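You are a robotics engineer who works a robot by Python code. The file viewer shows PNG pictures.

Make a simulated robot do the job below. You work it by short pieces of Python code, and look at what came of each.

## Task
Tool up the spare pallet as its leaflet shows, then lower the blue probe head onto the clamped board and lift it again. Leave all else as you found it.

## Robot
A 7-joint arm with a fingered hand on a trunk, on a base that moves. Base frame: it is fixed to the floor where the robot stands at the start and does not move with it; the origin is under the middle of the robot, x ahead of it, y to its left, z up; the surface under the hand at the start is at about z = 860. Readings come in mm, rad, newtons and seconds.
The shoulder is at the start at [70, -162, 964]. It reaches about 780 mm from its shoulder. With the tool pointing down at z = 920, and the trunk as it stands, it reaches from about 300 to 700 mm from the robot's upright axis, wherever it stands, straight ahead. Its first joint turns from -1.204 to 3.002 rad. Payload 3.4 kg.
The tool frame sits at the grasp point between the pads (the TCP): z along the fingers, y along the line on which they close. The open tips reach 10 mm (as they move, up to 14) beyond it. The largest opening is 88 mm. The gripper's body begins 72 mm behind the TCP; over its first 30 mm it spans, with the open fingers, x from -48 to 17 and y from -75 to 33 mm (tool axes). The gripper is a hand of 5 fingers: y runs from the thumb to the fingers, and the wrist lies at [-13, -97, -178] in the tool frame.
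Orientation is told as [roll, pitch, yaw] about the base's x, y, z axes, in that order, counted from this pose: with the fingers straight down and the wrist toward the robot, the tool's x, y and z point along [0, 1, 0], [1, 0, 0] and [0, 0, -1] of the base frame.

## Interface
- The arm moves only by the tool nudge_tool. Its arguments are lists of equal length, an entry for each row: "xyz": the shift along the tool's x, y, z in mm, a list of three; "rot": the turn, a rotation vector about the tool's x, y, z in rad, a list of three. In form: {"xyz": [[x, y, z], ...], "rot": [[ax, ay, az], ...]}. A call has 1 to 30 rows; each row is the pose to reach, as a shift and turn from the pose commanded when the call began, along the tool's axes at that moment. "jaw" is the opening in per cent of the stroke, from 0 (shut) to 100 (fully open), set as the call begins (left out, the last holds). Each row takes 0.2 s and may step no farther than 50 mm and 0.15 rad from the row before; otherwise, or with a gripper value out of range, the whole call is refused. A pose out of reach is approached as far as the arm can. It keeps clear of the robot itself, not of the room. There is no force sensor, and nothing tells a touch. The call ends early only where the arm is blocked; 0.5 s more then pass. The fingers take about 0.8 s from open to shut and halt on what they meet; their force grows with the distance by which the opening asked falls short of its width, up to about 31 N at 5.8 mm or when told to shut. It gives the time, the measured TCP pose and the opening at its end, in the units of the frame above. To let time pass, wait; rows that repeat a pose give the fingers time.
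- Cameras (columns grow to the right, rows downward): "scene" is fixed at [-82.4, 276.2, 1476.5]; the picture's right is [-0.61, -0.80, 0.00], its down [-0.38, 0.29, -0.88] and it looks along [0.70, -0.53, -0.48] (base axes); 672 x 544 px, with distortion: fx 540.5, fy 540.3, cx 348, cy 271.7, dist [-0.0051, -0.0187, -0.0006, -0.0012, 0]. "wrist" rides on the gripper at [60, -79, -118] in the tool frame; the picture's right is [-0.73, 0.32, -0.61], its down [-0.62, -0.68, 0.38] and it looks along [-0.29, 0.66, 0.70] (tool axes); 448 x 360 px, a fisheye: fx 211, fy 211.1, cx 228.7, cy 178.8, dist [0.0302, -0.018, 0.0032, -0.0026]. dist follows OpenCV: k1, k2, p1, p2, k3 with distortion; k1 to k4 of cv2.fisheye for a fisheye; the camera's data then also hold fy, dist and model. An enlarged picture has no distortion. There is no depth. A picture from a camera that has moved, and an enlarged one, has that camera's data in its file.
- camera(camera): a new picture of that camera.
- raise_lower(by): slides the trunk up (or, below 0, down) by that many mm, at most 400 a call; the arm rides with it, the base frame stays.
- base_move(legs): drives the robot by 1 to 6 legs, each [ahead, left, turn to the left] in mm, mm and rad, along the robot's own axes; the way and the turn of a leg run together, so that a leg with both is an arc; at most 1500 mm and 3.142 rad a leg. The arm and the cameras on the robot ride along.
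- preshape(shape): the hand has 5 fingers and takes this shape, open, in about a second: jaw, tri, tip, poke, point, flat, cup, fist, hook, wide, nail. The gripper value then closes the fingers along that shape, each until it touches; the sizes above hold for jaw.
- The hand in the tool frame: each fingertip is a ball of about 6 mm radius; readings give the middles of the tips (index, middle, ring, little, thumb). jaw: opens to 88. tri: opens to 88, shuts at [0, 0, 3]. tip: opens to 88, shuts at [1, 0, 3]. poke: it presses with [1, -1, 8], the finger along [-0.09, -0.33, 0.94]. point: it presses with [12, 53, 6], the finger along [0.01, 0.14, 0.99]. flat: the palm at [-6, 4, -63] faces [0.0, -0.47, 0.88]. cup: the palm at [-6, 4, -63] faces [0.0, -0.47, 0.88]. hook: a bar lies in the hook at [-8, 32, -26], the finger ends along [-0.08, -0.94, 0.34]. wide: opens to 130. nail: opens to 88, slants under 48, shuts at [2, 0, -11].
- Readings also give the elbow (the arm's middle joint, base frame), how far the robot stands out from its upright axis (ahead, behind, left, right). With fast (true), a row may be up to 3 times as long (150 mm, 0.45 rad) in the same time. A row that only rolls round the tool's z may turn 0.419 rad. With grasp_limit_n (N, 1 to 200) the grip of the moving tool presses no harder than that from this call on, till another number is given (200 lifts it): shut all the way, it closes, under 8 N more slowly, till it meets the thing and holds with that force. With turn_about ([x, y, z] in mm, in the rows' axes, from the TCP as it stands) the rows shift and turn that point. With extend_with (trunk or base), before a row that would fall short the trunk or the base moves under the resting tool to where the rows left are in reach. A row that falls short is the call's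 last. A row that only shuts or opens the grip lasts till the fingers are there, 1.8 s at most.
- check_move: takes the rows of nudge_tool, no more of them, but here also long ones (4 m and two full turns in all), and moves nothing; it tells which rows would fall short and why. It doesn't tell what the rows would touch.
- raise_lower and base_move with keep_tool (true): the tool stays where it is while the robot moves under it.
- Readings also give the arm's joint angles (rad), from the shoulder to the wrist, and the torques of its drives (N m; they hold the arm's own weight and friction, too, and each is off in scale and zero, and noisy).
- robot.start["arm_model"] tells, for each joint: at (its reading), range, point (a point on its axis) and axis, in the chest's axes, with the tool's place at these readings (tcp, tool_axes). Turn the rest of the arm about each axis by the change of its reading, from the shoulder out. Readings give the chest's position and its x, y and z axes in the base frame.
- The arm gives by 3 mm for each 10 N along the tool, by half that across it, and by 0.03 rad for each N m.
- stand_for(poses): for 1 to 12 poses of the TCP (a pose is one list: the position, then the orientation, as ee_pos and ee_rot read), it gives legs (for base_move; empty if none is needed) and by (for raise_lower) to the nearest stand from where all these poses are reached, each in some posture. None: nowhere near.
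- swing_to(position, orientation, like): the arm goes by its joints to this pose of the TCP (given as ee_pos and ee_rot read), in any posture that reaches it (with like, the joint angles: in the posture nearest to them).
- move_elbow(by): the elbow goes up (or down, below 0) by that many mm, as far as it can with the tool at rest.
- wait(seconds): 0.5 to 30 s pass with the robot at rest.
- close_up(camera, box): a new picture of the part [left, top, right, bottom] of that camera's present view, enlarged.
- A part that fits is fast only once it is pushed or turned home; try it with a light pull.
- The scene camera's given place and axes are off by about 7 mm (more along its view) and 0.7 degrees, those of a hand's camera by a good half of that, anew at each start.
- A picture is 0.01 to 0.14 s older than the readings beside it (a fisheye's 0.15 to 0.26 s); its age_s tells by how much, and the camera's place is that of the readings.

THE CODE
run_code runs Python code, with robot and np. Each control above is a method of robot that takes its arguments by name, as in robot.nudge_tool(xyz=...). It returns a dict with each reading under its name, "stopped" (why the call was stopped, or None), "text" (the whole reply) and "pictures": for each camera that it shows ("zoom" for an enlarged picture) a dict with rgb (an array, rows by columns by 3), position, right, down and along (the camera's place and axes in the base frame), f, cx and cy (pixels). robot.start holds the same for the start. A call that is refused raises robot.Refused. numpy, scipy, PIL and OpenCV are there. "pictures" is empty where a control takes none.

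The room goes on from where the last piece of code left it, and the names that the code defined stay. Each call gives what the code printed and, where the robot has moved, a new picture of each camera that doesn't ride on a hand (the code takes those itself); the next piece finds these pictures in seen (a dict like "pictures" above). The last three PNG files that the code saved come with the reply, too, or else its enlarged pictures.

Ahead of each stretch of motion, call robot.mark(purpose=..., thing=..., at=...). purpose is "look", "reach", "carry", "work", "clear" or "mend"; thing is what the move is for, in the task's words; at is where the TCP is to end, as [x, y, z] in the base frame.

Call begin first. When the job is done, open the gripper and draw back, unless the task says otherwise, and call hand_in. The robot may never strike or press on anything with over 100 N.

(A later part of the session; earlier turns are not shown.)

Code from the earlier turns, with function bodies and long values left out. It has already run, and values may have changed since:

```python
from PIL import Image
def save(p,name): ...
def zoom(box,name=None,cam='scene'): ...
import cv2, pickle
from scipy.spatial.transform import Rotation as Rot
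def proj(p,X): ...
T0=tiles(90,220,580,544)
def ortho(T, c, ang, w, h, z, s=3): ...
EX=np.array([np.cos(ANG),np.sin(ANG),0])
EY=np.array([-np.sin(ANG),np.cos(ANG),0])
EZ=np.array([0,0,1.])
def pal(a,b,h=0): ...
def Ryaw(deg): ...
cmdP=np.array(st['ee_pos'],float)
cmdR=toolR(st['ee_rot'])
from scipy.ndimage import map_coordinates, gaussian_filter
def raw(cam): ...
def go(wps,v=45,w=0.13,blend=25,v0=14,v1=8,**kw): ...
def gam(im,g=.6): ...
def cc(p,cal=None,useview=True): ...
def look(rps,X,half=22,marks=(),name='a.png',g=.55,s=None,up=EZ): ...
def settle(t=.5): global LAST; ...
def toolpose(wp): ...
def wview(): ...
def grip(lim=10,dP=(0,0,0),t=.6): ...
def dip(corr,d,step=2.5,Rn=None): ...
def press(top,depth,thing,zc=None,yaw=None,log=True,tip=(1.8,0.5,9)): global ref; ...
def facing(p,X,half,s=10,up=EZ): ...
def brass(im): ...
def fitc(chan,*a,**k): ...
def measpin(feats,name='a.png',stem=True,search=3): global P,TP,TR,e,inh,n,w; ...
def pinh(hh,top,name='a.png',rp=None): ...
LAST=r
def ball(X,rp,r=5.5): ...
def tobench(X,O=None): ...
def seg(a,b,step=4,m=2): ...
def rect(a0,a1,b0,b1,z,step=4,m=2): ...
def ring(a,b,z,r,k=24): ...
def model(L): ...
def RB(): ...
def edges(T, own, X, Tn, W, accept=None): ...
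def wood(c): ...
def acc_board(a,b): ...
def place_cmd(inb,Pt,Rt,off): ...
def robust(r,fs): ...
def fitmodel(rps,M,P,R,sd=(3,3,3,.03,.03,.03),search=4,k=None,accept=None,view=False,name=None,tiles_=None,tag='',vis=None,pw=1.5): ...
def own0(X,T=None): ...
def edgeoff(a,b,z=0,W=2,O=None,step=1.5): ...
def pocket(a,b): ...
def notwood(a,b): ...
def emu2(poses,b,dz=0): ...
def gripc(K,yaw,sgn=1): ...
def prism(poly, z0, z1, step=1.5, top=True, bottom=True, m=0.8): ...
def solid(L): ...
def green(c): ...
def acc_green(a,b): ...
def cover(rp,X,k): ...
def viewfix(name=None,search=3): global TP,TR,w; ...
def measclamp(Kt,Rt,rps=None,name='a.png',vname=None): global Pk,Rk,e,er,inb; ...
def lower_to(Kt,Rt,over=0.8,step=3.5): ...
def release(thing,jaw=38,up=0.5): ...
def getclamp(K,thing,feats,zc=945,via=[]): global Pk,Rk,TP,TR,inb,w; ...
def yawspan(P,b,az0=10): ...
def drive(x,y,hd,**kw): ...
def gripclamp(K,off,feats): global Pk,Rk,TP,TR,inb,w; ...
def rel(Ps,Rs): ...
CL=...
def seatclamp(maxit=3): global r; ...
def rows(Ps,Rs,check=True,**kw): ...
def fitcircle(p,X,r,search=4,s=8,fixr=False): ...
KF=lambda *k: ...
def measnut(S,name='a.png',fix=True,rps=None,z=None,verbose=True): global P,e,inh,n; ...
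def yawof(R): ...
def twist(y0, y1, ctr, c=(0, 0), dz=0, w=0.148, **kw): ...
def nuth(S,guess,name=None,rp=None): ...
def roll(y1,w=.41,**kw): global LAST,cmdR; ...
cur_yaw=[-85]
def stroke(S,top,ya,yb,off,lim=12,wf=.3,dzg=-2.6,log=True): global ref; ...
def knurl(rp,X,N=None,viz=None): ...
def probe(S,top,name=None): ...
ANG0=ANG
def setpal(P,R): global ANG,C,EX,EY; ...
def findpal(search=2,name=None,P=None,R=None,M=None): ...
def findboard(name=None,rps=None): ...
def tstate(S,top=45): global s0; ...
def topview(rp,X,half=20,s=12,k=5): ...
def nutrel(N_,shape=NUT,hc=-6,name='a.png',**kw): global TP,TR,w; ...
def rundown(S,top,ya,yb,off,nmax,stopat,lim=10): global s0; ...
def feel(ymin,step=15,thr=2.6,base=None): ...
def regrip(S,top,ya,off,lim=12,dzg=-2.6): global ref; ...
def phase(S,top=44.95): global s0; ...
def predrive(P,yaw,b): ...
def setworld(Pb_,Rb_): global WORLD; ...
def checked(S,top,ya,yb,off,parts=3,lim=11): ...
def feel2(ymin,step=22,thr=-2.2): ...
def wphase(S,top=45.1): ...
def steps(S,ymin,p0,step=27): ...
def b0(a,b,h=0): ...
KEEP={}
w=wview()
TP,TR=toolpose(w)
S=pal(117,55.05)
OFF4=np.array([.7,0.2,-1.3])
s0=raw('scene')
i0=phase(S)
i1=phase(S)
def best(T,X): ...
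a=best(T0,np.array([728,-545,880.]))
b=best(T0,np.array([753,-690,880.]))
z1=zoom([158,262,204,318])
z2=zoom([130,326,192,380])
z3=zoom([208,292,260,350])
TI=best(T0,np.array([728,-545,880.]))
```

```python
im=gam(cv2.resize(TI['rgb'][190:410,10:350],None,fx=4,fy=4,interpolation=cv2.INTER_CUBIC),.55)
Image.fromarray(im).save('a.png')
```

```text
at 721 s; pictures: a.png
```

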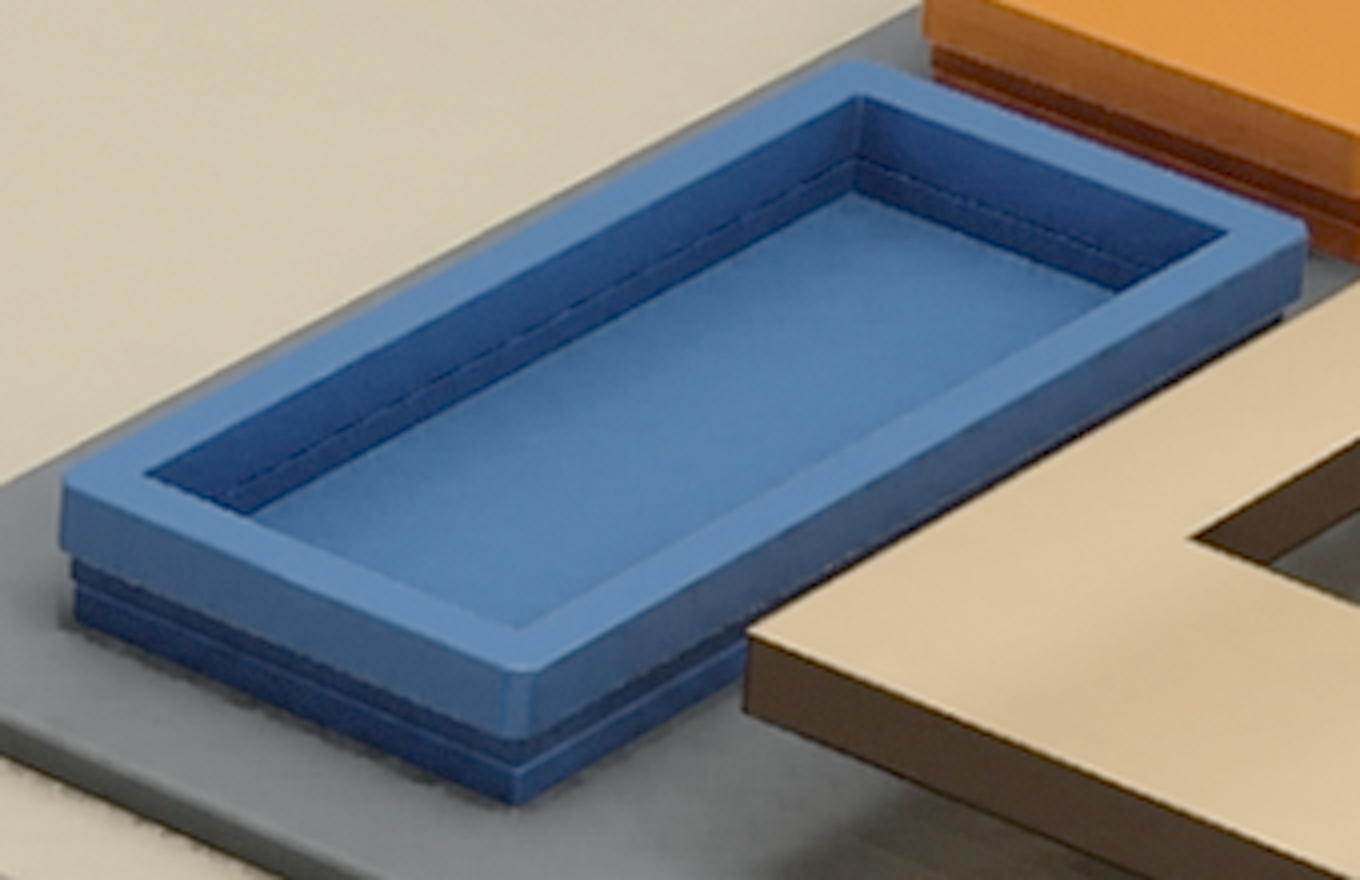

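```python
def prof(im,s,axis,lo,hi):
    f=gaussian_filter(im.astype(float),(1,1,0)); p=(f[lo:hi].mean(0) if axis==0 else f[:,lo:hi].mean(1)); g=np.linalg.norm(np.gradient(p,axis=0),axis=1)
    from scipy.signal import find_peaks
    k,_=find_peaks(g,height=g.max()*.12,distance=4); return [(round((i-len(g)/2)/s,2),int(g[i]*10)) for i in k]
ZI=884.4
for nm,c in(('blue',(735,-556)),('orange',(762,-712))):
    im=gam(ortho([TI],c,ANG0,170,90,ZI,s=6),.6); Image.fromarray(im).save(nm+'.png'); H,W=im.shape[:2]
    print(nm,'along -b',prof(im,6,0,H//2-60,H//2+60)); print(nm,'along -a',prof(im,6,1,W//2-100,W//2+100))
```

```text
blue along -b [(np.float64(-70.33), 85), (np.float64(-68.0), 62), (np.float64(-66.83), 19), (np.float64(-62.67), 37), (np.float64(-61.5), 50), (np.float64(-60.5), 21), (np.float64(-58.0), 97), (np.float64(-47.83), 19), (np.float64(-46.67), 126), (np.float64(-39.5), 49), (np.float64(61.67), 136), (np.float64(62.83), 44), (np.float64(67.17), 31), (np.float64(68.33), 47), (np.float64(69.33), 35), (np.float64(80.0), 22), (np.float64(81.5), 128)]
blue along -a [(np.float64(-37.17), 225), (np.float64(-28.83), 175), (np.float64(-20.0), 54), (np.float64(-15.67), 153), (np.float64(24.0), 169), (np.float64(32.5), 150), (np.float64(33.67), 434)]
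orange along -b [(np.float64(-76.83), 128), (np.float64(-71.0), 26), (np.float64(-69.33), 184), (np.float64(-68.0), 56), (np.float64(-66.5), 80), (np.float64(-65.17), 23), (np.float64(-63.0), 32), (np.float64(-61.83), 95), (np.float64(-60.17), 22), (np.float64(-49.83), 60), (np.float64(-48.5), 162), (np.float64(-46.83), 28), (np.float64(-13.33), 37), (np.float64(27.5), 26), (np.float64(29.0), 96), (np.float64(30.5), 27), (np.float64(35.5), 38), (np.float64(36.83), 50), (np.float64(38.0), 32), (np.float64(49.67), 27), (np.float64(51.5), 105)]
orange along -a [(np.float64(-41.83), 129), (np.float64(-30.83), 160), (np.float64(-22.17), 45), (np.float64(-21.17), 42), (np.float64(-17.5), 135), (np.float64(6.17), 42), (np.float64(17.17), 200), (np.float64(18.0), 74), (np.float64(25.17), 89), (np.float64(27.83), 91), (np.float64(29.0), 74), (np.float64(31.83), 52), (np.float64(33.0), 114), (np.float64(34.33), 343)]
at 721 s; pictures: blue.png, orange.png
```

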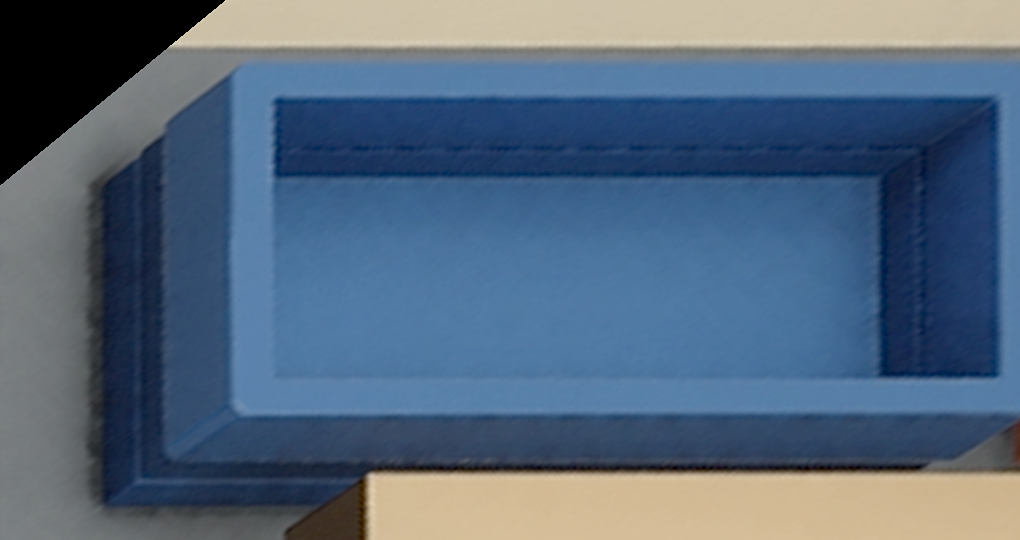

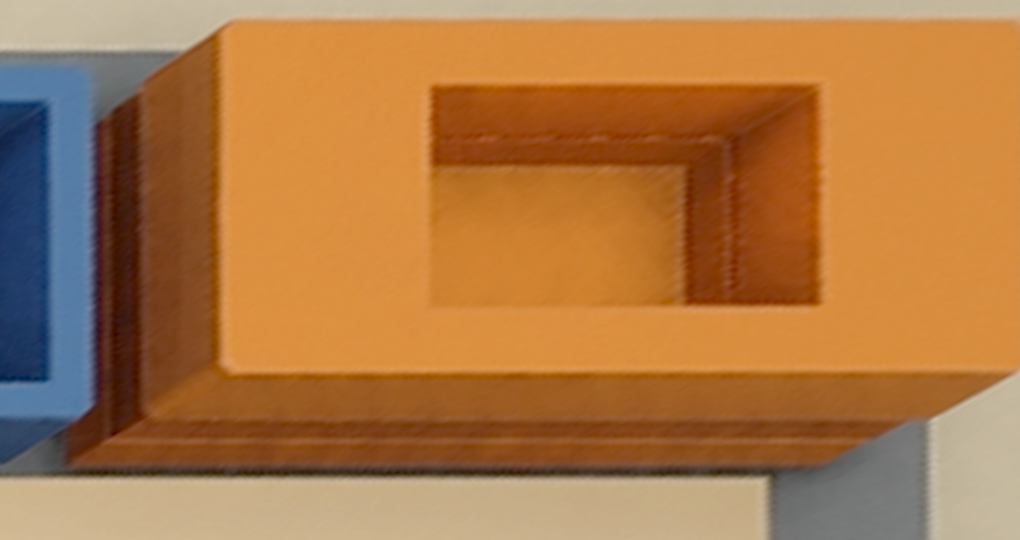

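```python
IB=np.array([745.25,-577.2,883.4]); IO=np.array([778.8,-730.4,883.4]); YI=np.degrees(ANG0)
print(CL[0].min(0),CL[0].max(0))
for b in [(104,-341,0),(130,-380,0),(140,-400,-5),(150,-420,0),(160,-400,0),(170,-450,0),(130,-380,-10)]:
    print(b,'|',emu2([(IO+60*EZ,YI),(IO,YI)],b)[:40],'|',emu2([(IB+60*EZ,YI),(IB,YI)],b)[:40],'|',emu2([(pal(52,0,90),YI),(pal(52,0,5),YI),(pal(-52,0,90),YI),(pal(-52,0,-5),YI)],b)[:60],'| NL',yawspan(pal(-117,55,42),b,45))
print('NL here',yawspan(pal(-117,55,42),(152.5,-126.2,-.75),60))
```

```text
[-29.  -9. -32.] [27.  9.  0.]
(104, -341, 0) | would fall short: row 2 (row 2: the arm  | every row is in reach | every row is in reach | NL [-45, 225]
(130, -380, 0) | every row is in reach | every row is in reach | every row is in reach | NL [-25, 225]
(140, -400, -5) | every row is in reach | every row is in reach | every row is in reach | NL [-5, 205]
(150, -420, 0) | every row is in reach | every row is in reach | every row is in reach | NL [-5, 215]
(160, -400, 0) | every row is in reach | every row is in reach | every row is in reach | NL [-5, 225]
(170, -450, 0) | every row is in reach | every row is in reach | every row is in reach | NL [15, 205]
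(130, -380, -10) | every row is in reach | every row is in reach | every row is in reach | NL [-5, 195]
NL here [None, None]
at 721 s; pictures: scene
```

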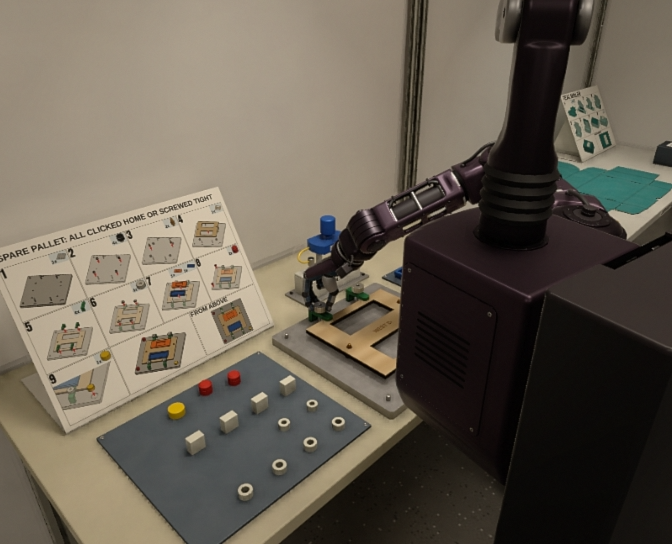

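```python
release('knurled nut (far left)',jaw=45,up=1.0)
R2=(135,-390,0); S=pal(-117,55.05)
Pp,yp=predrive(S+[0,0,80],45,R2); print(Pp,yp)
robot.mark(purpose='reach',thing='knurled nut (near left)',at=(S+42.5*EZ).tolist())
P0=cmdP.copy()
go([(P0+40*EZ,None),(Pp,yp)],blend=25)
drive(*R2); settle(); s0=raw('scene'); findpal(2); S=pal(-117,55.05); viewfix(search=4); print(TP-cmdP,TP-S)
for nm,a,b in(('NL',-117,55.05),('NR',-117,-55.05),('FL',117,55.05),('FR',117,-55.05)): print(nm,nuth(pal(a,b),44.9),knurl(s0,pal(a,b,44.9),20))
findboard()
```

```text
[475.57 -20.81 957.05] 44.25515486632993
t 724.4 pos [475.6, -21.3, 956.1] rot [-0.002, -0.004, 0.774] w 40.1 stopped None
t 726.5 pos [455.8, -280.5, 957.4] rot [-0.002, -0.001, 0.789] w 40.1 stopped None
[139.2, -394.9, 0.004]
pallet inliers [317] of [434] x [-0.05 -0.01  0.  ] [-0.   -0.   -0.04]
pallet moved 0.05 mm -0.00 deg; from start a -6.5 b 6.2 turn -0.24
view inliers [370] of [763] x [ 1.23 -2.45  1.15] [ 2.27 -1.14  0.33]
[ 1.1  -4.22  0.81] [ 0.48 -4.29 81.15]
NL (44.85, array([0.05, 0.05]), [0.49]) (-5.9, 0.139)
NR (44.94, array([-0.06, -0.05]), [0.49]) (4.6, 0.139)
FL (45.0, array([-0.08, -0.11]), [0.51]) (-8.1, 0.097)
FR (44.87, array([-0.01, -0.02]), [0.43]) (-2.7, 0.063)
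board inliers [287] of [442] x [ 0.03  0.07 -0.24] [-1.44  0.24 -0.27]
board [ 0.04  0.07 20.76] [-0.08  0.03 -0.02] over buttons FL FR NL NR [20.6, 20.85, 20.67, 20.92]
at 727 s; pictures: scene, 2823_zoom.png, 2824_zoom.png, 2825_zoom.png
```

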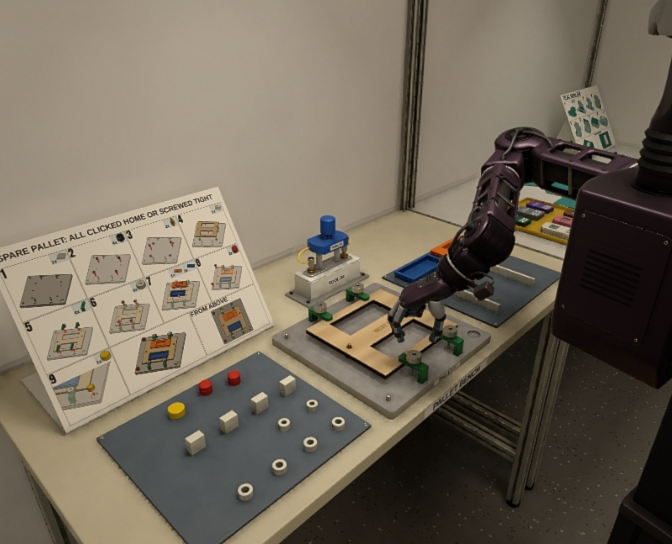

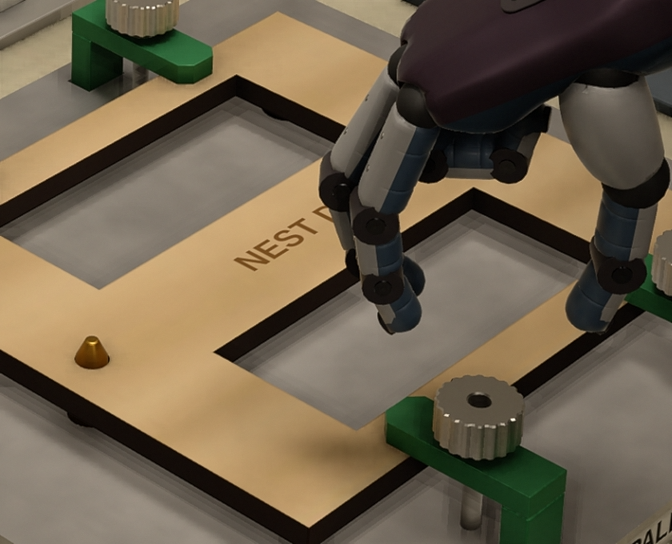

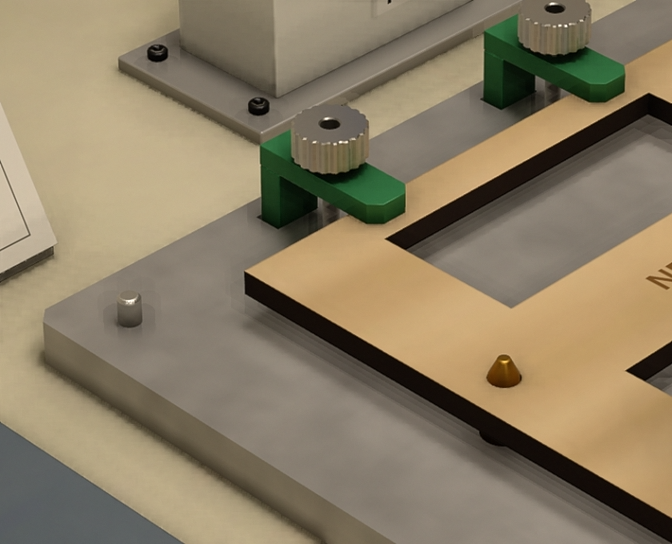

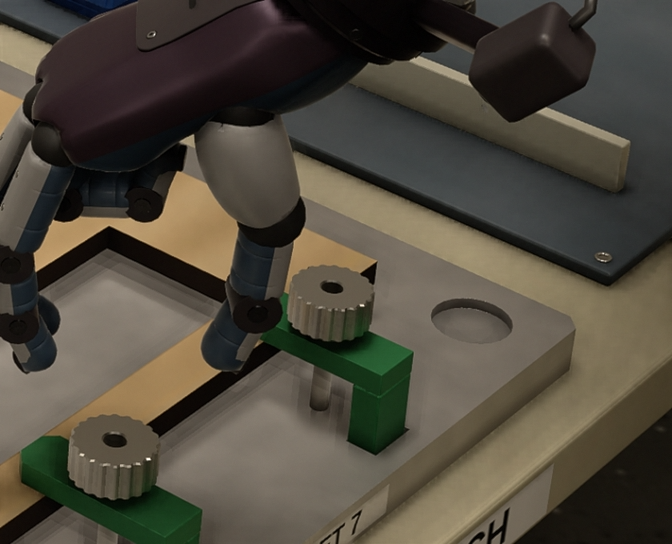

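```python
robot.mark(purpose='work',thing='knurled nut (near left)',at=(S+42*EZ).tolist())
Pg=cmdP+(S+42*EZ-TP)+[0,-.6,0]
go([(Pg+15*EZ,45),(Pg,45)],blend=8); cur_yaw[0]=45
rows([cmdP],[cmdR],jaw=0,grasp_limit_n=19); settle(); i0=phase(S); p0=wphase(S)
roll(23,.2); settle(); i1=phase(S); p1=wphase(S)
Image.fromarray(np.hstack([i0,i1])).save('b.png')
```

```text
t 728.2 pos [455.4, -279.7, 917.5] rot [0.0, -0.003, 0.789] w 40.1 stopped None
cmd 45 knurl (-6.8, 0.108) w 18.4 [[8.0, 13.6, 3.2], [-6.2, 15.1, 2.7], [0.6, -16.8, 2.3]] err [ 0.48 -1.09 -1.85] tq [9.88, 0.33, 4.46, -0.17, -0.31, -0.12, -0.05]
view inliers [329] of [757] x [ 0.75 -2.08 -0.37] [ 1.93 -0.27  1.25]
  yaw 45 phase (-6.3, 0.15) h 45.06 TP-S [-0.68  0.5  41.63] w 18.4 [[8.0, 13.6, 3.2], [-6.2, 15.1, 2.7], [0.6, -16.8, 2.3]]
cmd 23 knurl (-8.0, 0.118) w 15.9 [[8.7, 11.8, 3.7], [-7.3, 15.8, 3.1], [-4.3, -16.1, 1.8]] err [-0.72  0.11 -0.55] tq [10.07, 2.24, 4.02, -1.16, -0.21, -0.73, 0.03]
view inliers [368] of [827] x [ 1.26 -1.44  0.45] [ 1.48 -1.17 -0.81]
  yaw 23 phase (-8.2, 0.118) h 45.01 TP-S [-1.26  2.02 41.76] w 15.9 [[8.7, 11.8, 3.7], [-7.3, 15.8, 3.1], [-4.3, -16.1, 1.8]]
at 732 s; pictures: scene, b.png
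```

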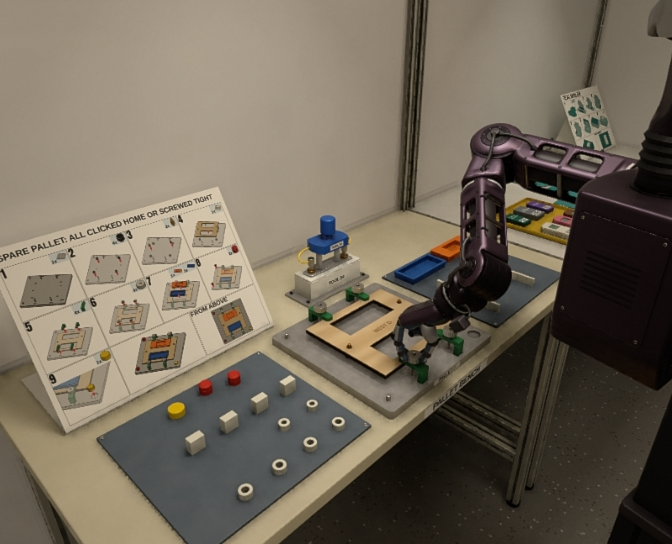

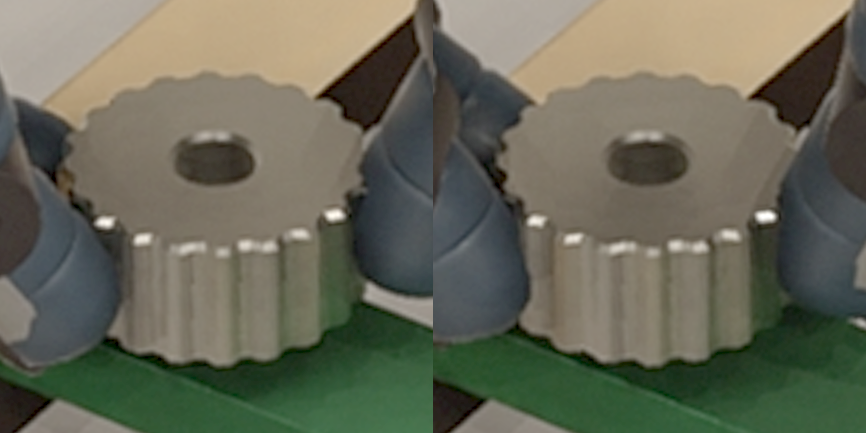

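```python
def insmodel(pa,pb):
    L=prism([(-29.45,-67.65),(29.45,-67.65),(29.45,67.65),(-29.45,67.65)],-7.7,0,step=3,m=3.5)
    L=[l for l in L if abs(l[1][0][2])<.5]
    L+=[(*s,EZ,EZ) for s in rect(-pa,pa,-pb,pb,0,step=2.5,m=1.5)]
    return solid(L)
MO,VO=insmodel(18.5,32.4); MB,VB=insmodel(23.35,60.5)
RI=Rot.from_euler('z',ANG0).as_matrix()
release('knurled nut (near left)',jaw=45,up=1.0)
robot.mark(purpose='reach',thing='orange insert',at=(IO-1.5*EZ).tolist())
P0=cmdP.copy(); OFFR=np.array([-1,3,-.5])
rows([P0+7*EZ,P0+20*EZ],[cmdR]*2,check=False)
go([(P0+48*EZ,None),([IO[0]-15,IO[1]+20,P0[2]+40],YI),(IO+24*EZ+OFFR,YI)],blend=30,v0=20,jaw=92); settle()
w=wview(); TP,TR=toolpose(w); s0=raw('scene')
Pi,Ri=fitmodel([w],MO,IO,RI,sd=(4,4,1.5,.003,.003,.03),search=5,vis=VO,name='a.png',tag='ins',k=3)
print(Pi-IO,Pi-TP,np.degrees(Rot.from_matrix(RI.T@Ri).as_rotvec()),yawof(TR),LAST['fingertips'],LAST['width'])
```

```text
t 738.0 pos [778.6, -729.2, 904.7] rot [0.002, -0.002, 0.165] w 80.7 stopped None
ins inliers [143] of [334] x [-2.84 -0.03  1.18] [-1.2   0.83 -1.44]
[-2.84 -0.03  1.18] [ -3.22  -0.75 -21.63] [-0.06  0.06 -0.08] 9.434541999362839 [[6.8, 45.8, 3.0], [-6.9, 46.5, 3.9], [-21.3, -6.1, -47.5], [-30.0, -6.6, -51.8], [-0.1, -47.7, 1.3]] 80.7
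at 739 s; pictures: scene, a.png
```

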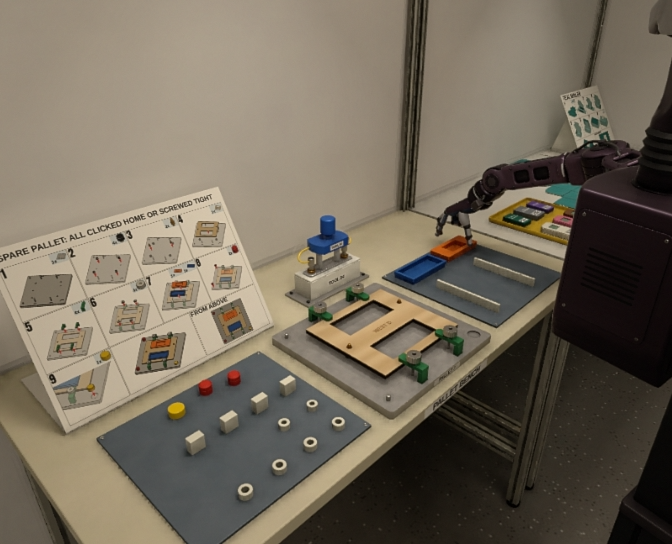

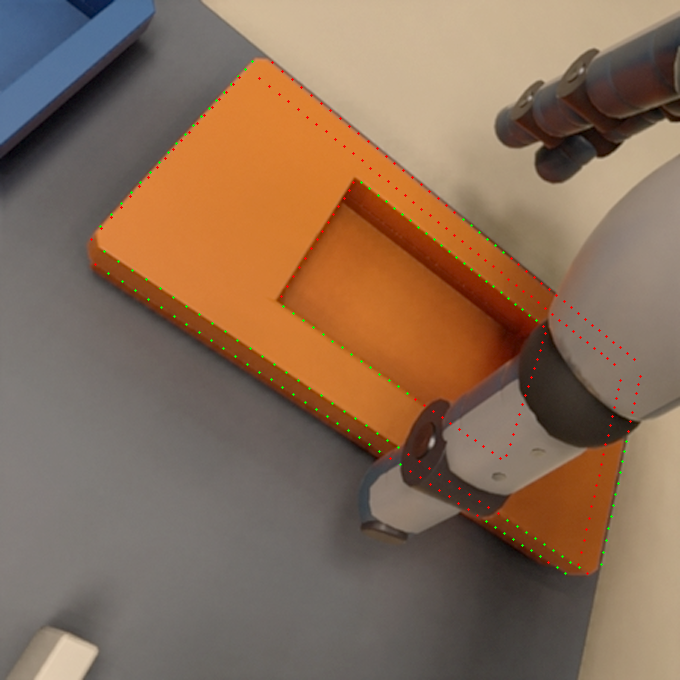

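```python
P1=cmdP+[-2.8,-.7,0]
rows([P1-z*EZ for z in (7,14,20,23.0)],[cmdR]*4,check=False)
grip(12,t=.5)
w=wview(); TP,TR=toolpose(w); s0=raw('scene')
Pi,Ri=fitmodel([w],MO,Pi,Ri,sd=(3,3,1.5,.01,.01,.03),search=3,vis=VO,name='a.png',tag='ins',k=3)
inb=(TR.T@(Pi-TP),TR.T@Ri); print(inb[0],np.degrees(Rot.from_matrix(RI.T@Ri).as_rotvec()),np.array(LAST['ee_pos'])-cmdP)
look([s0,w],TP,50,[],'b.png');
```

```text
grip 53.8 [[7.1, 34.7, 4.2], [-7.1, 34.1, 2.3], [-21.0, -5.8, -51.3], [-29.3, -6.7, -56.9], [0.6, -31.5, 1.9]]
ins inliers [166] of [334] x [ 1.2   0.21 -0.92] [-1.33 -6.41 -7.3 ]
[-0.1   2.17  0.23] [-0.2  -0.29 -0.5 ] [ 0.  -3.1 -0.8]
at 742 s; pictures: scene, a.png, b.png
```

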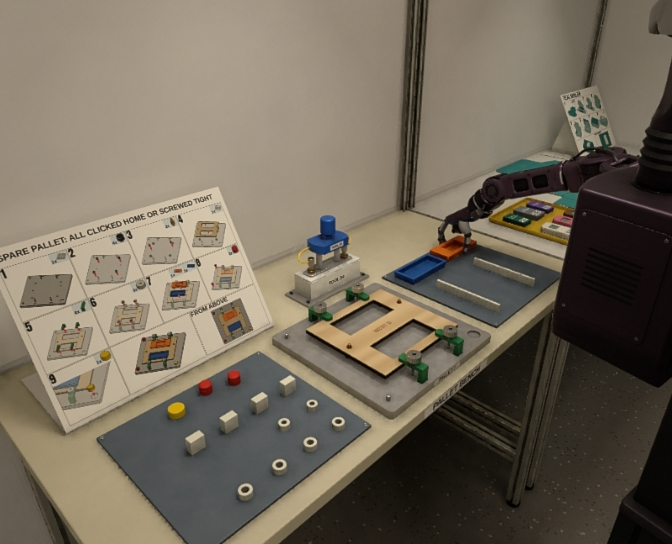

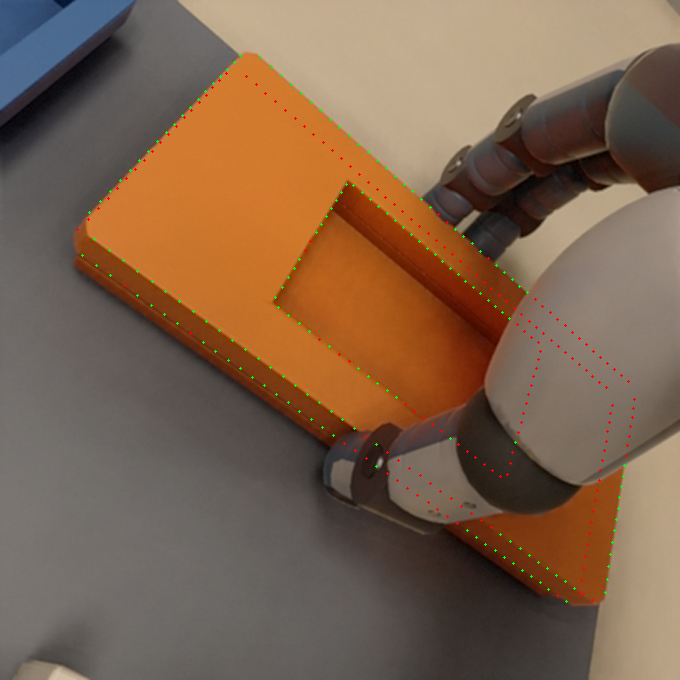

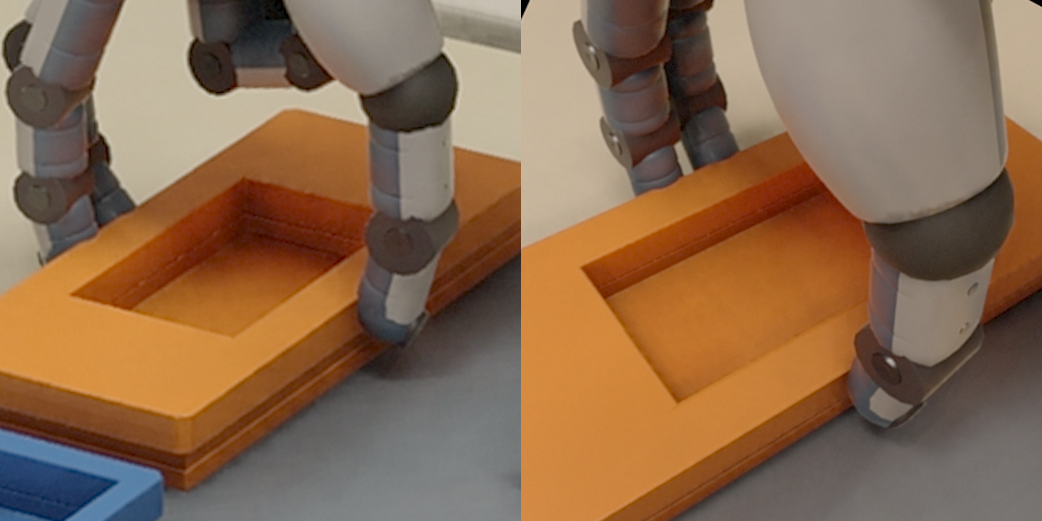

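```python
rows([cmdP+[.6,0,-.5],cmdP+[1,0,-2.6]],[cmdR]*2,check=False,jaw=74)
grip(12,t=.5)
w=wview(); TP,TR=toolpose(w); s0=raw('scene')
Pi,Ri=fitmodel([w],MO,Pi,Ri,sd=(3,3,1.5,.01,.01,.03),search=3,vis=VO,name=None,tag='ins',k=3)
inb=(TR.T@(Pi-TP),TR.T@Ri); print(inb[0],np.degrees(Rot.from_matrix(RI.T@Ri).as_rotvec()),np.array(LAST['ee_pos'])-cmdP)
look([s0,w],TP,50,[],'b.png');
```

```text
grip 54.5 [[7.6, 34.0, 4.4], [-6.9, 33.4, 3.5], [-20.9, -6.2, -53.2], [-29.9, -6.0, -58.6], [0.3, -32.9, 2.7]]
ins inliers [169] of [334] x [-0.04  0.98 -0.45] [-0.25 -3.21 -4.24]
[ 0.21  1.01 -1.52] [-0.24 -0.47 -0.74] [ 1.3 -1.9 -1. ]
at 746 s; pictures: scene, b.png
```

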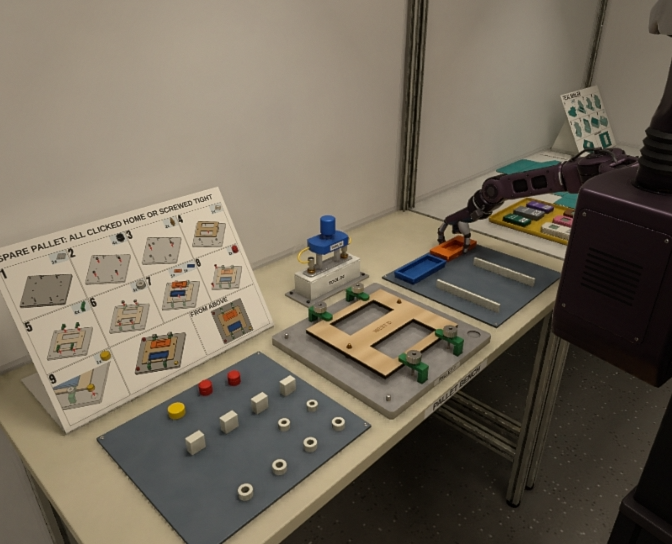

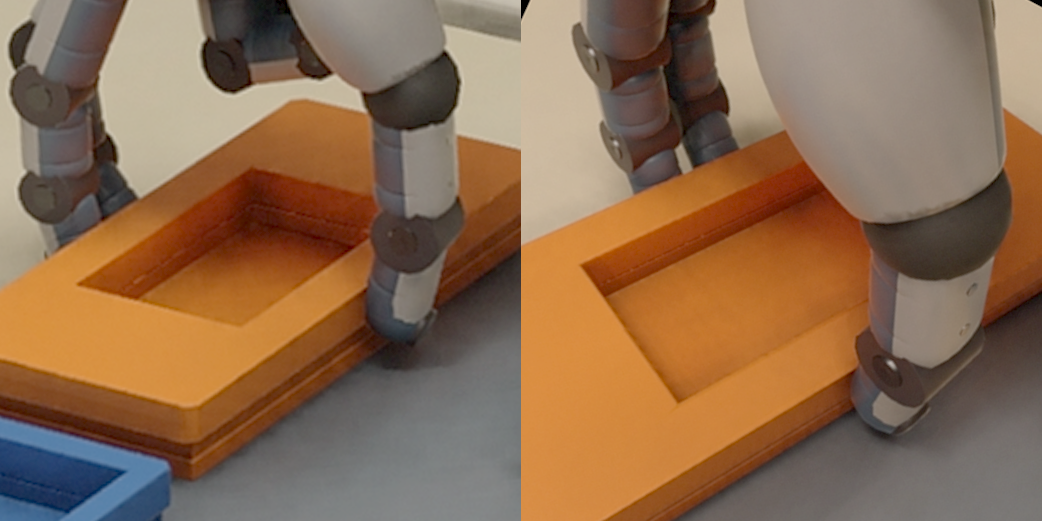

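```python
WT=pal(52.4,0,20.9+16); RT=RB()
Pt=WT+7*EZ; Rn=RT@inb[1].T; Rn=Ryaw(yawof(Rn)); Pn=Pt-Rn@inb[0]+[-1,3,0]
robot.mark(purpose='carry',thing='orange insert',at=(Pn-10*EZ).tolist())
P0=cmdP.copy()
go([([P0[0],P0[1],945],None),([Pn[0],Pn[1],958],Rn),(Pn,Rn)],blend=30,v0=10,v=42); settle()
def measins(M,V,WT,name='a.png'):
    global s0,Pi,Ri,inb
    s0=raw('scene'); viewfix(search=4)
    Pi,Ri=fitmodel([s0,w],M,TP+TR@inb[0],TR@inb[1],sd=(3,3,3,.04,.04,.03),search=3,vis=V,name=name,tag='ins',k=3)
    inb=(TR.T@(Pi-TP),TR.T@Ri)
    print('in hand',inb[0],'top',tobench(Pi,WT),'bottom',tobench(Pi-16*Ri[:,2],WT-16*EZ),'rot',np.degrees(Rot.from_matrix(RB().T@Ri).as_rotvec()),'TP-cmd',TP-cmdP,LAST['width'])
measins(MO,VO,WT)
```

```text
t 749.2 pos [631.3, -307.0, 920.1] rot [0.004, 0.003, 0.176] w 54.2 stopped None
view inliers [254] of [480] x [-0.35 -0.93  0.16] [0.48 0.18 0.65]
ins inliers [208, 123] of [334, 334] x [-0.23  0.26  0.05] [16.36 11.36  5.04]
in hand [ 0.51  0.83 -1.57] top [-0.56  0.67  8.18] bottom [-0.6   0.93  8.18] rot [0.92 0.14 0.41] TP-cmd [ 0.57 -2.68  1.12] 54.2
at 750 s; pictures: scene, a.png
```

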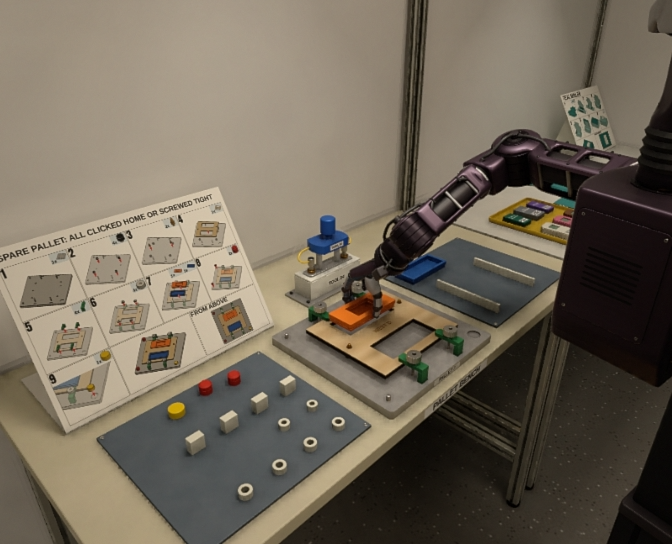

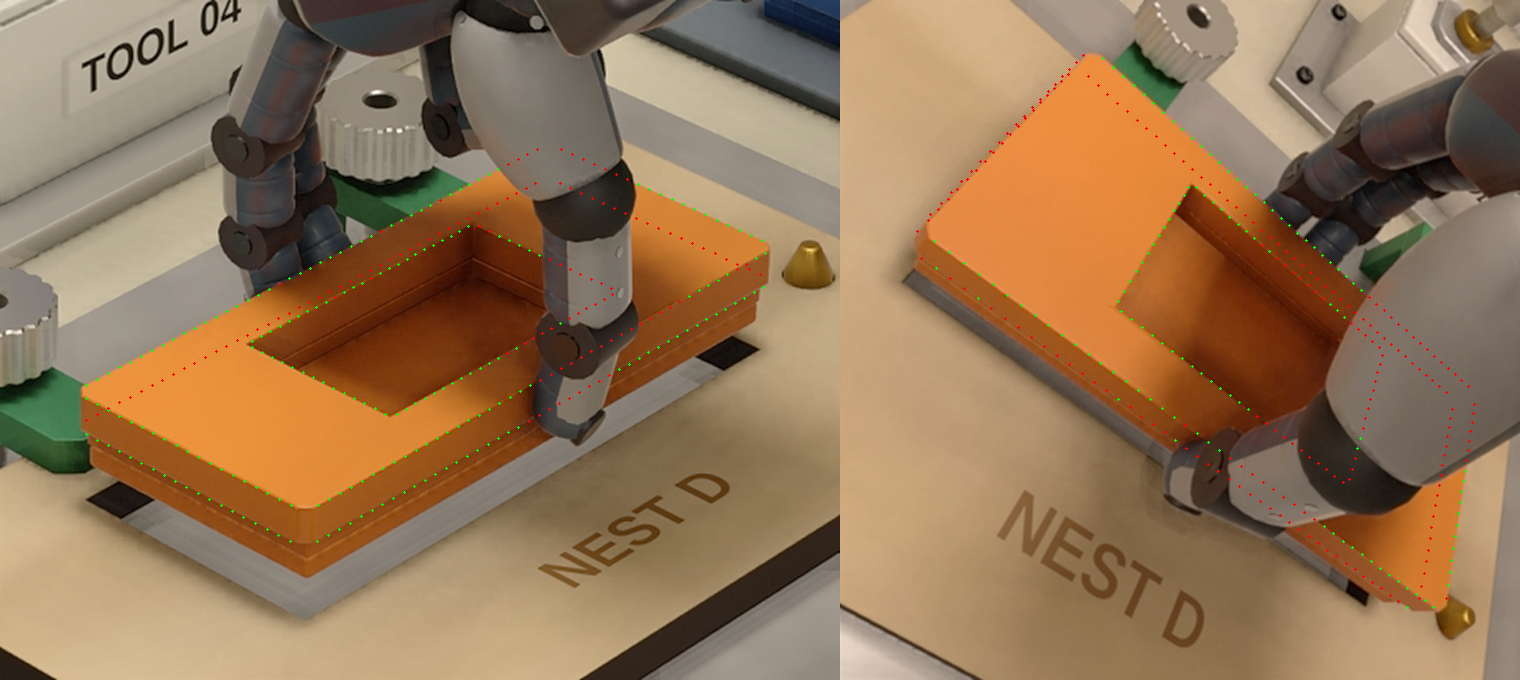

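```python
def alignins(T,gain=1.):
    dR=Rot.from_rotvec(Rot.from_matrix(RB()@Ri.T).as_rotvec()*gain).as_matrix()
    return cmdP+(T+dR@(TP-Pi)-TP), dR@cmdR
Pn,Rn=alignins(WT+1.8*EZ); print(Pn-cmdP)
rows([Pn+3*EZ,Pn],[Rn]*2,check=False); settle(); measins(MO,VO,WT)
```

```text
[ 0.66 -0.59 -6.37]
view inliers [260] of [472] x [-0.75 -0.69  0.02] [ 1.45 -0.53  0.54]
ins inliers [205, 122] of [334, 334] x [-0.28  0.27  0.4 ] [0.92 0.99 1.53]
in hand [ 0.82  0.6  -1.98] top [0.25 1.05 1.8 ] bottom [0.26 1.04 1.8 ] rot [-0.03 -0.05  0.  ] TP-cmd [ 0.93 -1.87  0.73] 54.2
at 751 s; pictures: scene, a.png
```

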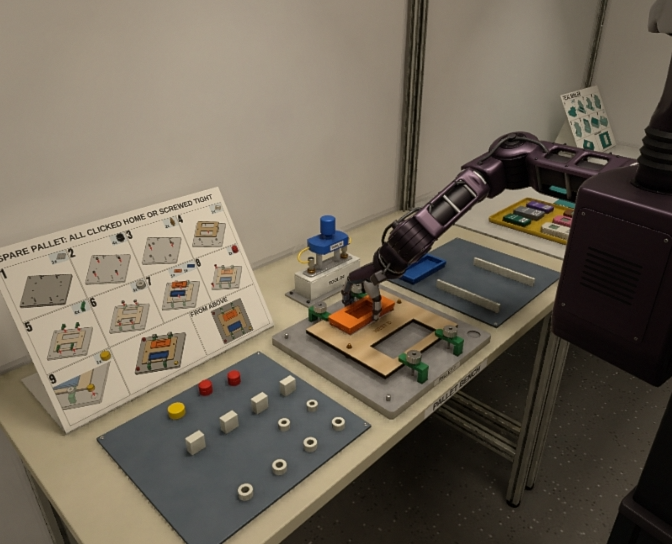

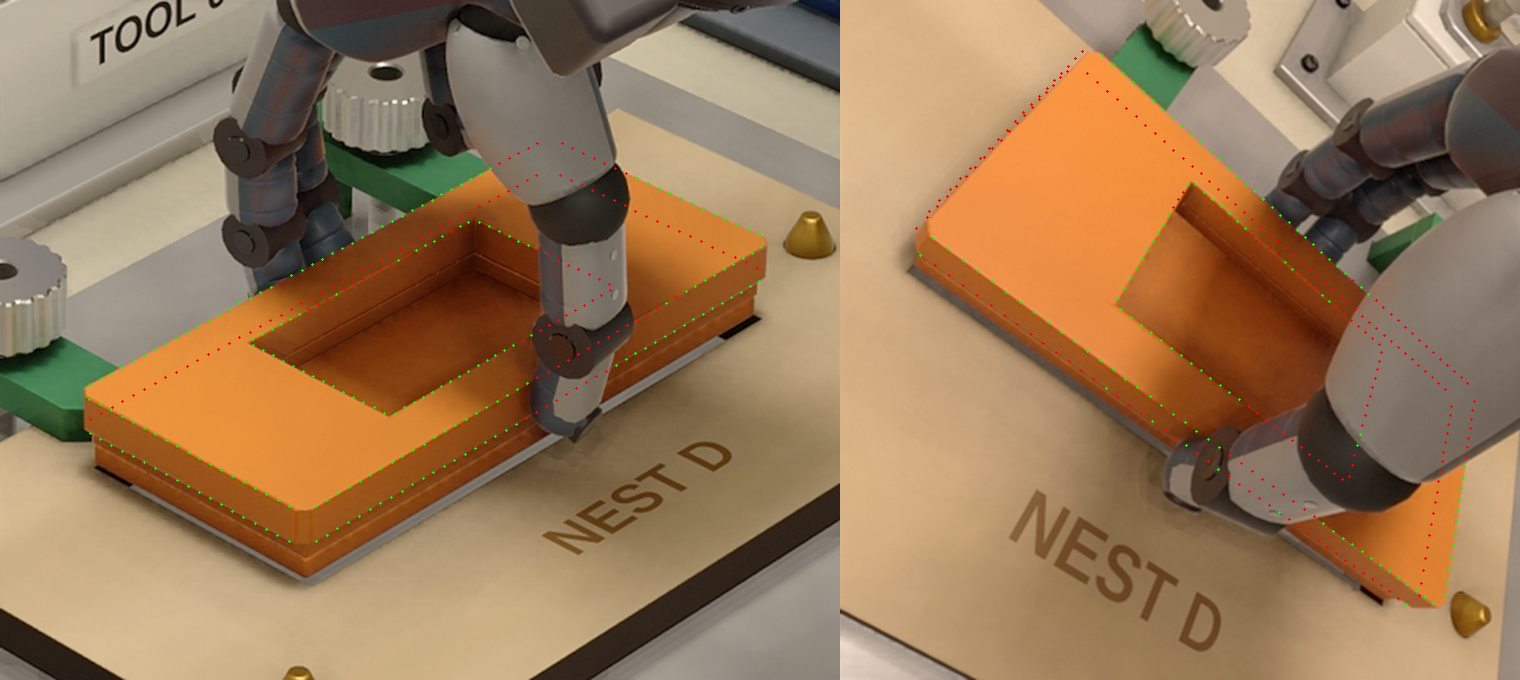

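```python
Pn=cmdP-.35*EX-.95*EY
rows([Pn-z*EZ for z in(.4,1.6,3.2,4.8)],[cmdR]*4,check=False); settle(); measins(MO,VO,WT)
```

```text
view inliers [242] of [476] x [ 0.75 -0.81 -0.61] [ 0.84 -1.4   0.81]
ins inliers [192, 151] of [334, 334] x [-0.16  0.   -0.03] [3.56 4.94 1.94]
in hand [ 0.85  0.44 -1.95] top [-0.68 -0.16 -2.92] bottom [-0.74 -0.1  -2.92] rot [0.2  0.18 0.11] TP-cmd [ 0.55 -2.23  0.83] 49.2
at 753 s; pictures: scene, a.png
```

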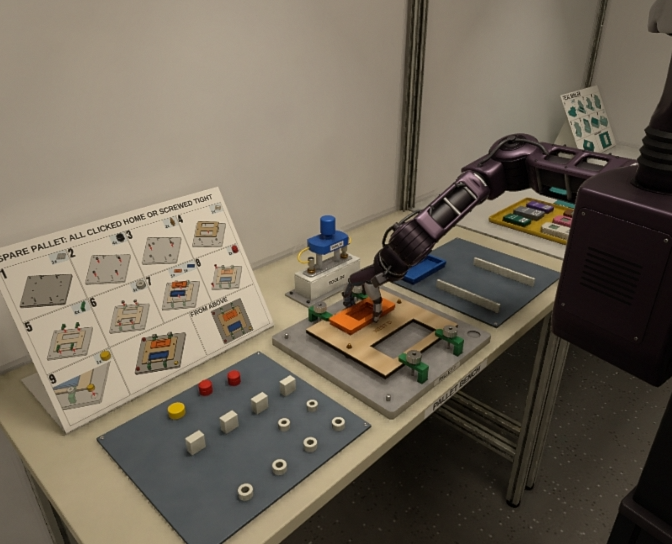

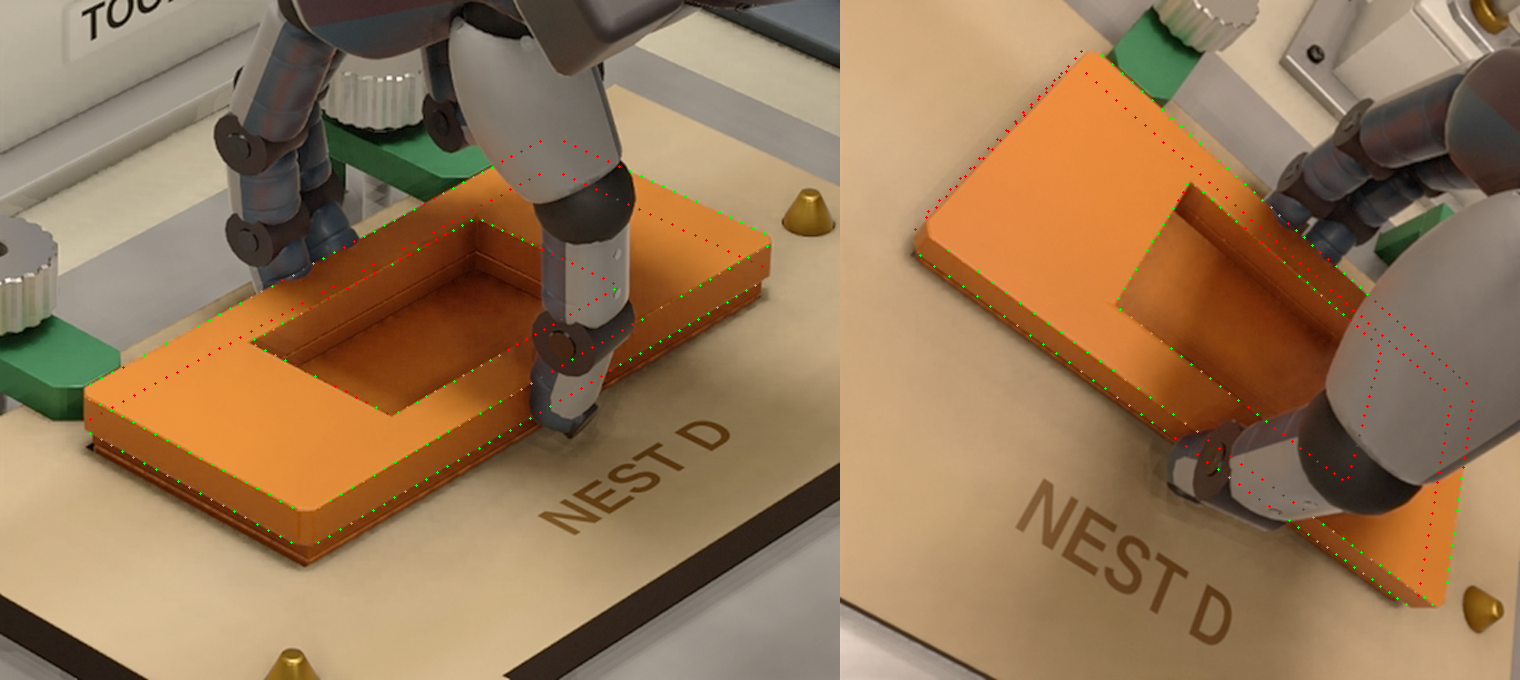

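```python
release('orange insert',jaw=84,up=1.0)
robot.mark(purpose='reach',thing='blue insert',at=(IB-2*EZ).tolist())
P0=cmdP.copy()
go([(P0+45*EZ,None),([IB[0]-12,IB[1]+12,P0[2]+40],YI),(IB+22*EZ+[-3,2.5,0],YI)],blend=25); settle()
w=wview(); TP,TR=toolpose(w); s0=raw('scene')
Po,Ro=fitmodel([s0],MO,WT-3.5*EZ,RB(),sd=(.4,.4,3,.04,.04,.005),search=3,vis=VO,name=None,tag='orange'); print('orange',tobench(Po),np.degrees(Rot.from_matrix(RB().T@Ro).as_rotvec()))
Pi,Ri=fitmodel([w],MB,IB+[-2,0,0],RI,sd=(4,4,2.5,.003,.003,.03),search=5,vis=VB,name='a.png',tag='ins',k=3)
print(Pi-IB,Pi-TP,np.degrees(Rot.from_matrix(RI.T@Ri).as_rotvec()),yawof(TR),LAST['fingertips'],LAST['width'],np.array(LAST['ee_pos'])-cmdP,TP-cmdP)
```

```text
t 756.0 pos [740.8, -576.7, 905.2] rot [-0.002, 0.0, 0.171] w 74.5 stopped None
orange inliers [96] of [334] x [-0.12 -0.21  3.08] [  4.   -16.03   3.06]
orange [52.24 -0.18 36.48] [ 0.08 -0.94  0.18]
ins inliers [175] of [388] x [-0.21 -0.31  0.99] [ 0.19 -0.91  1.3 ]
[-2.21 -0.31  0.99] [  1.56  -1.05 -21.27] [ 0.   -0.05  0.07] 9.753419975389473 [[8.3, 42.3, 3.0], [-7.2, 42.8, 3.3], [-20.3, -6.1, -45.8], [-31.3, -7.1, -52.2], [-0.6, -44.4, 2.9]] 74.5 [-1.45 -1.8   0.1 ] [-0.77 -1.76  0.26]
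at 757 s; pictures: scene, a.png
```

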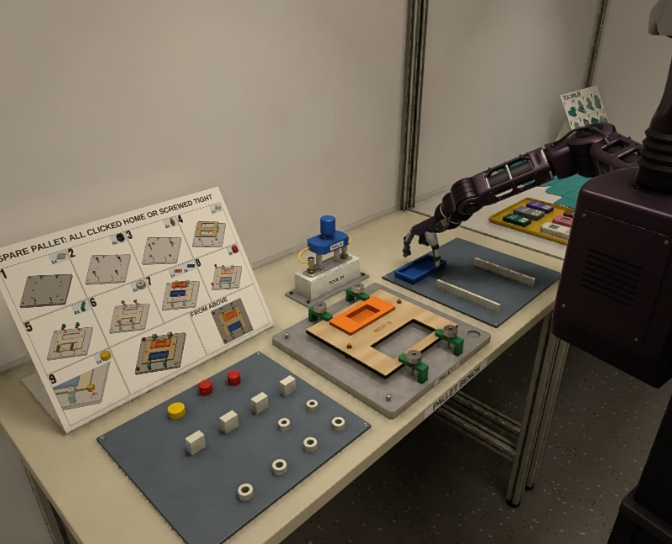

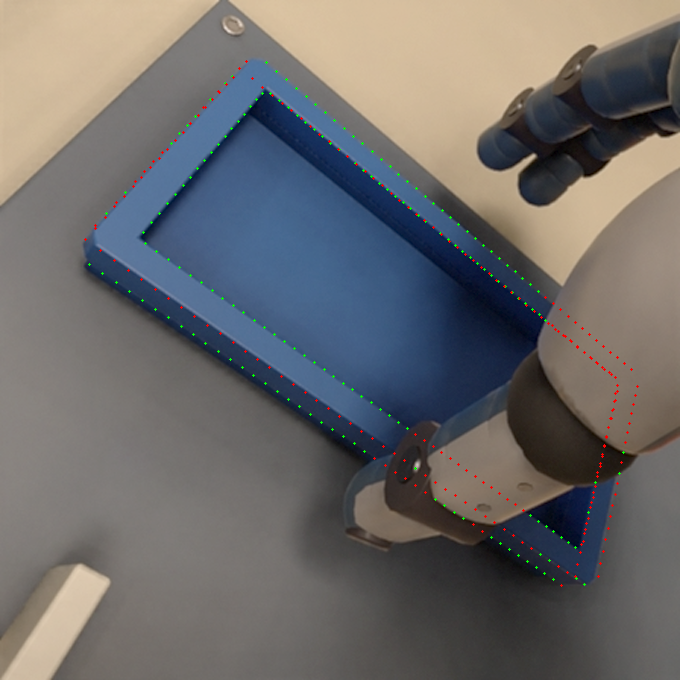

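```python
P1=cmdP+[1.2,-.8,0]
rows([P1-z*EZ for z in (7,15,21,24.2)],[cmdR]*4,check=False)
grip(12,t=.5)
w=wview(); TP,TR=toolpose(w); s0=raw('scene')
Pi,Ri=fitmodel([w],MB,Pi,Ri,sd=(3,3,2.5,.01,.01,.03),search=3,vis=VB,name=None,tag='ins',k=3)
inb=(TR.T@(Pi-TP),TR.T@Ri); print(inb[0],np.degrees(Rot.from_matrix(RI.T@Ri).as_rotvec()),np.array(LAST['ee_pos'])-cmdP)
look([s0,w],TP,50,[],'b.png');
for z in(33,29.5):
    Po,Ro=fitmodel([s0],MO,pal(52.4,0,z),RB(),sd=(.4,.4,3,.04,.04,.005),search=1.5,vis=VO,name='a.png' if z==33 else None,tag='orange'); print('orange',tobench(Po),np.degrees(Rot.from_matrix(RB().T@Ro).as_rotvec()))
```

```text
grip 54.9 [[7.1, 32.8, 3.8], [-8.3, 32.7, 3.5], [-21.4, -6.0, -51.0], [-30.7, -7.6, -56.2], [0.2, -33.4, 3.3]]
ins inliers [145] of [388] x [ 0.41  0.6  -1.02] [ 7.83 -3.81  0.1 ]
[-0.55  0.12 -1.7 ] [ 0.41 -0.34  0.08] [-0.05 -0.4  -0.2 ]
orange inliers [11] of [334] x [ 0.05  0.08 -0.61] [  2.44 -22.18  -0.36]
orange [52.46  0.07 32.39] [-0.07 -1.28 -0.02]
orange inliers [262] of [334] x [-0.28 -0.43 -0.84] [1.69 0.06 2.86]
orange [52.05 -0.37 28.66] [ 0.1  -0.01  0.16]
at 760 s; pictures: scene, b.png, a.png
```

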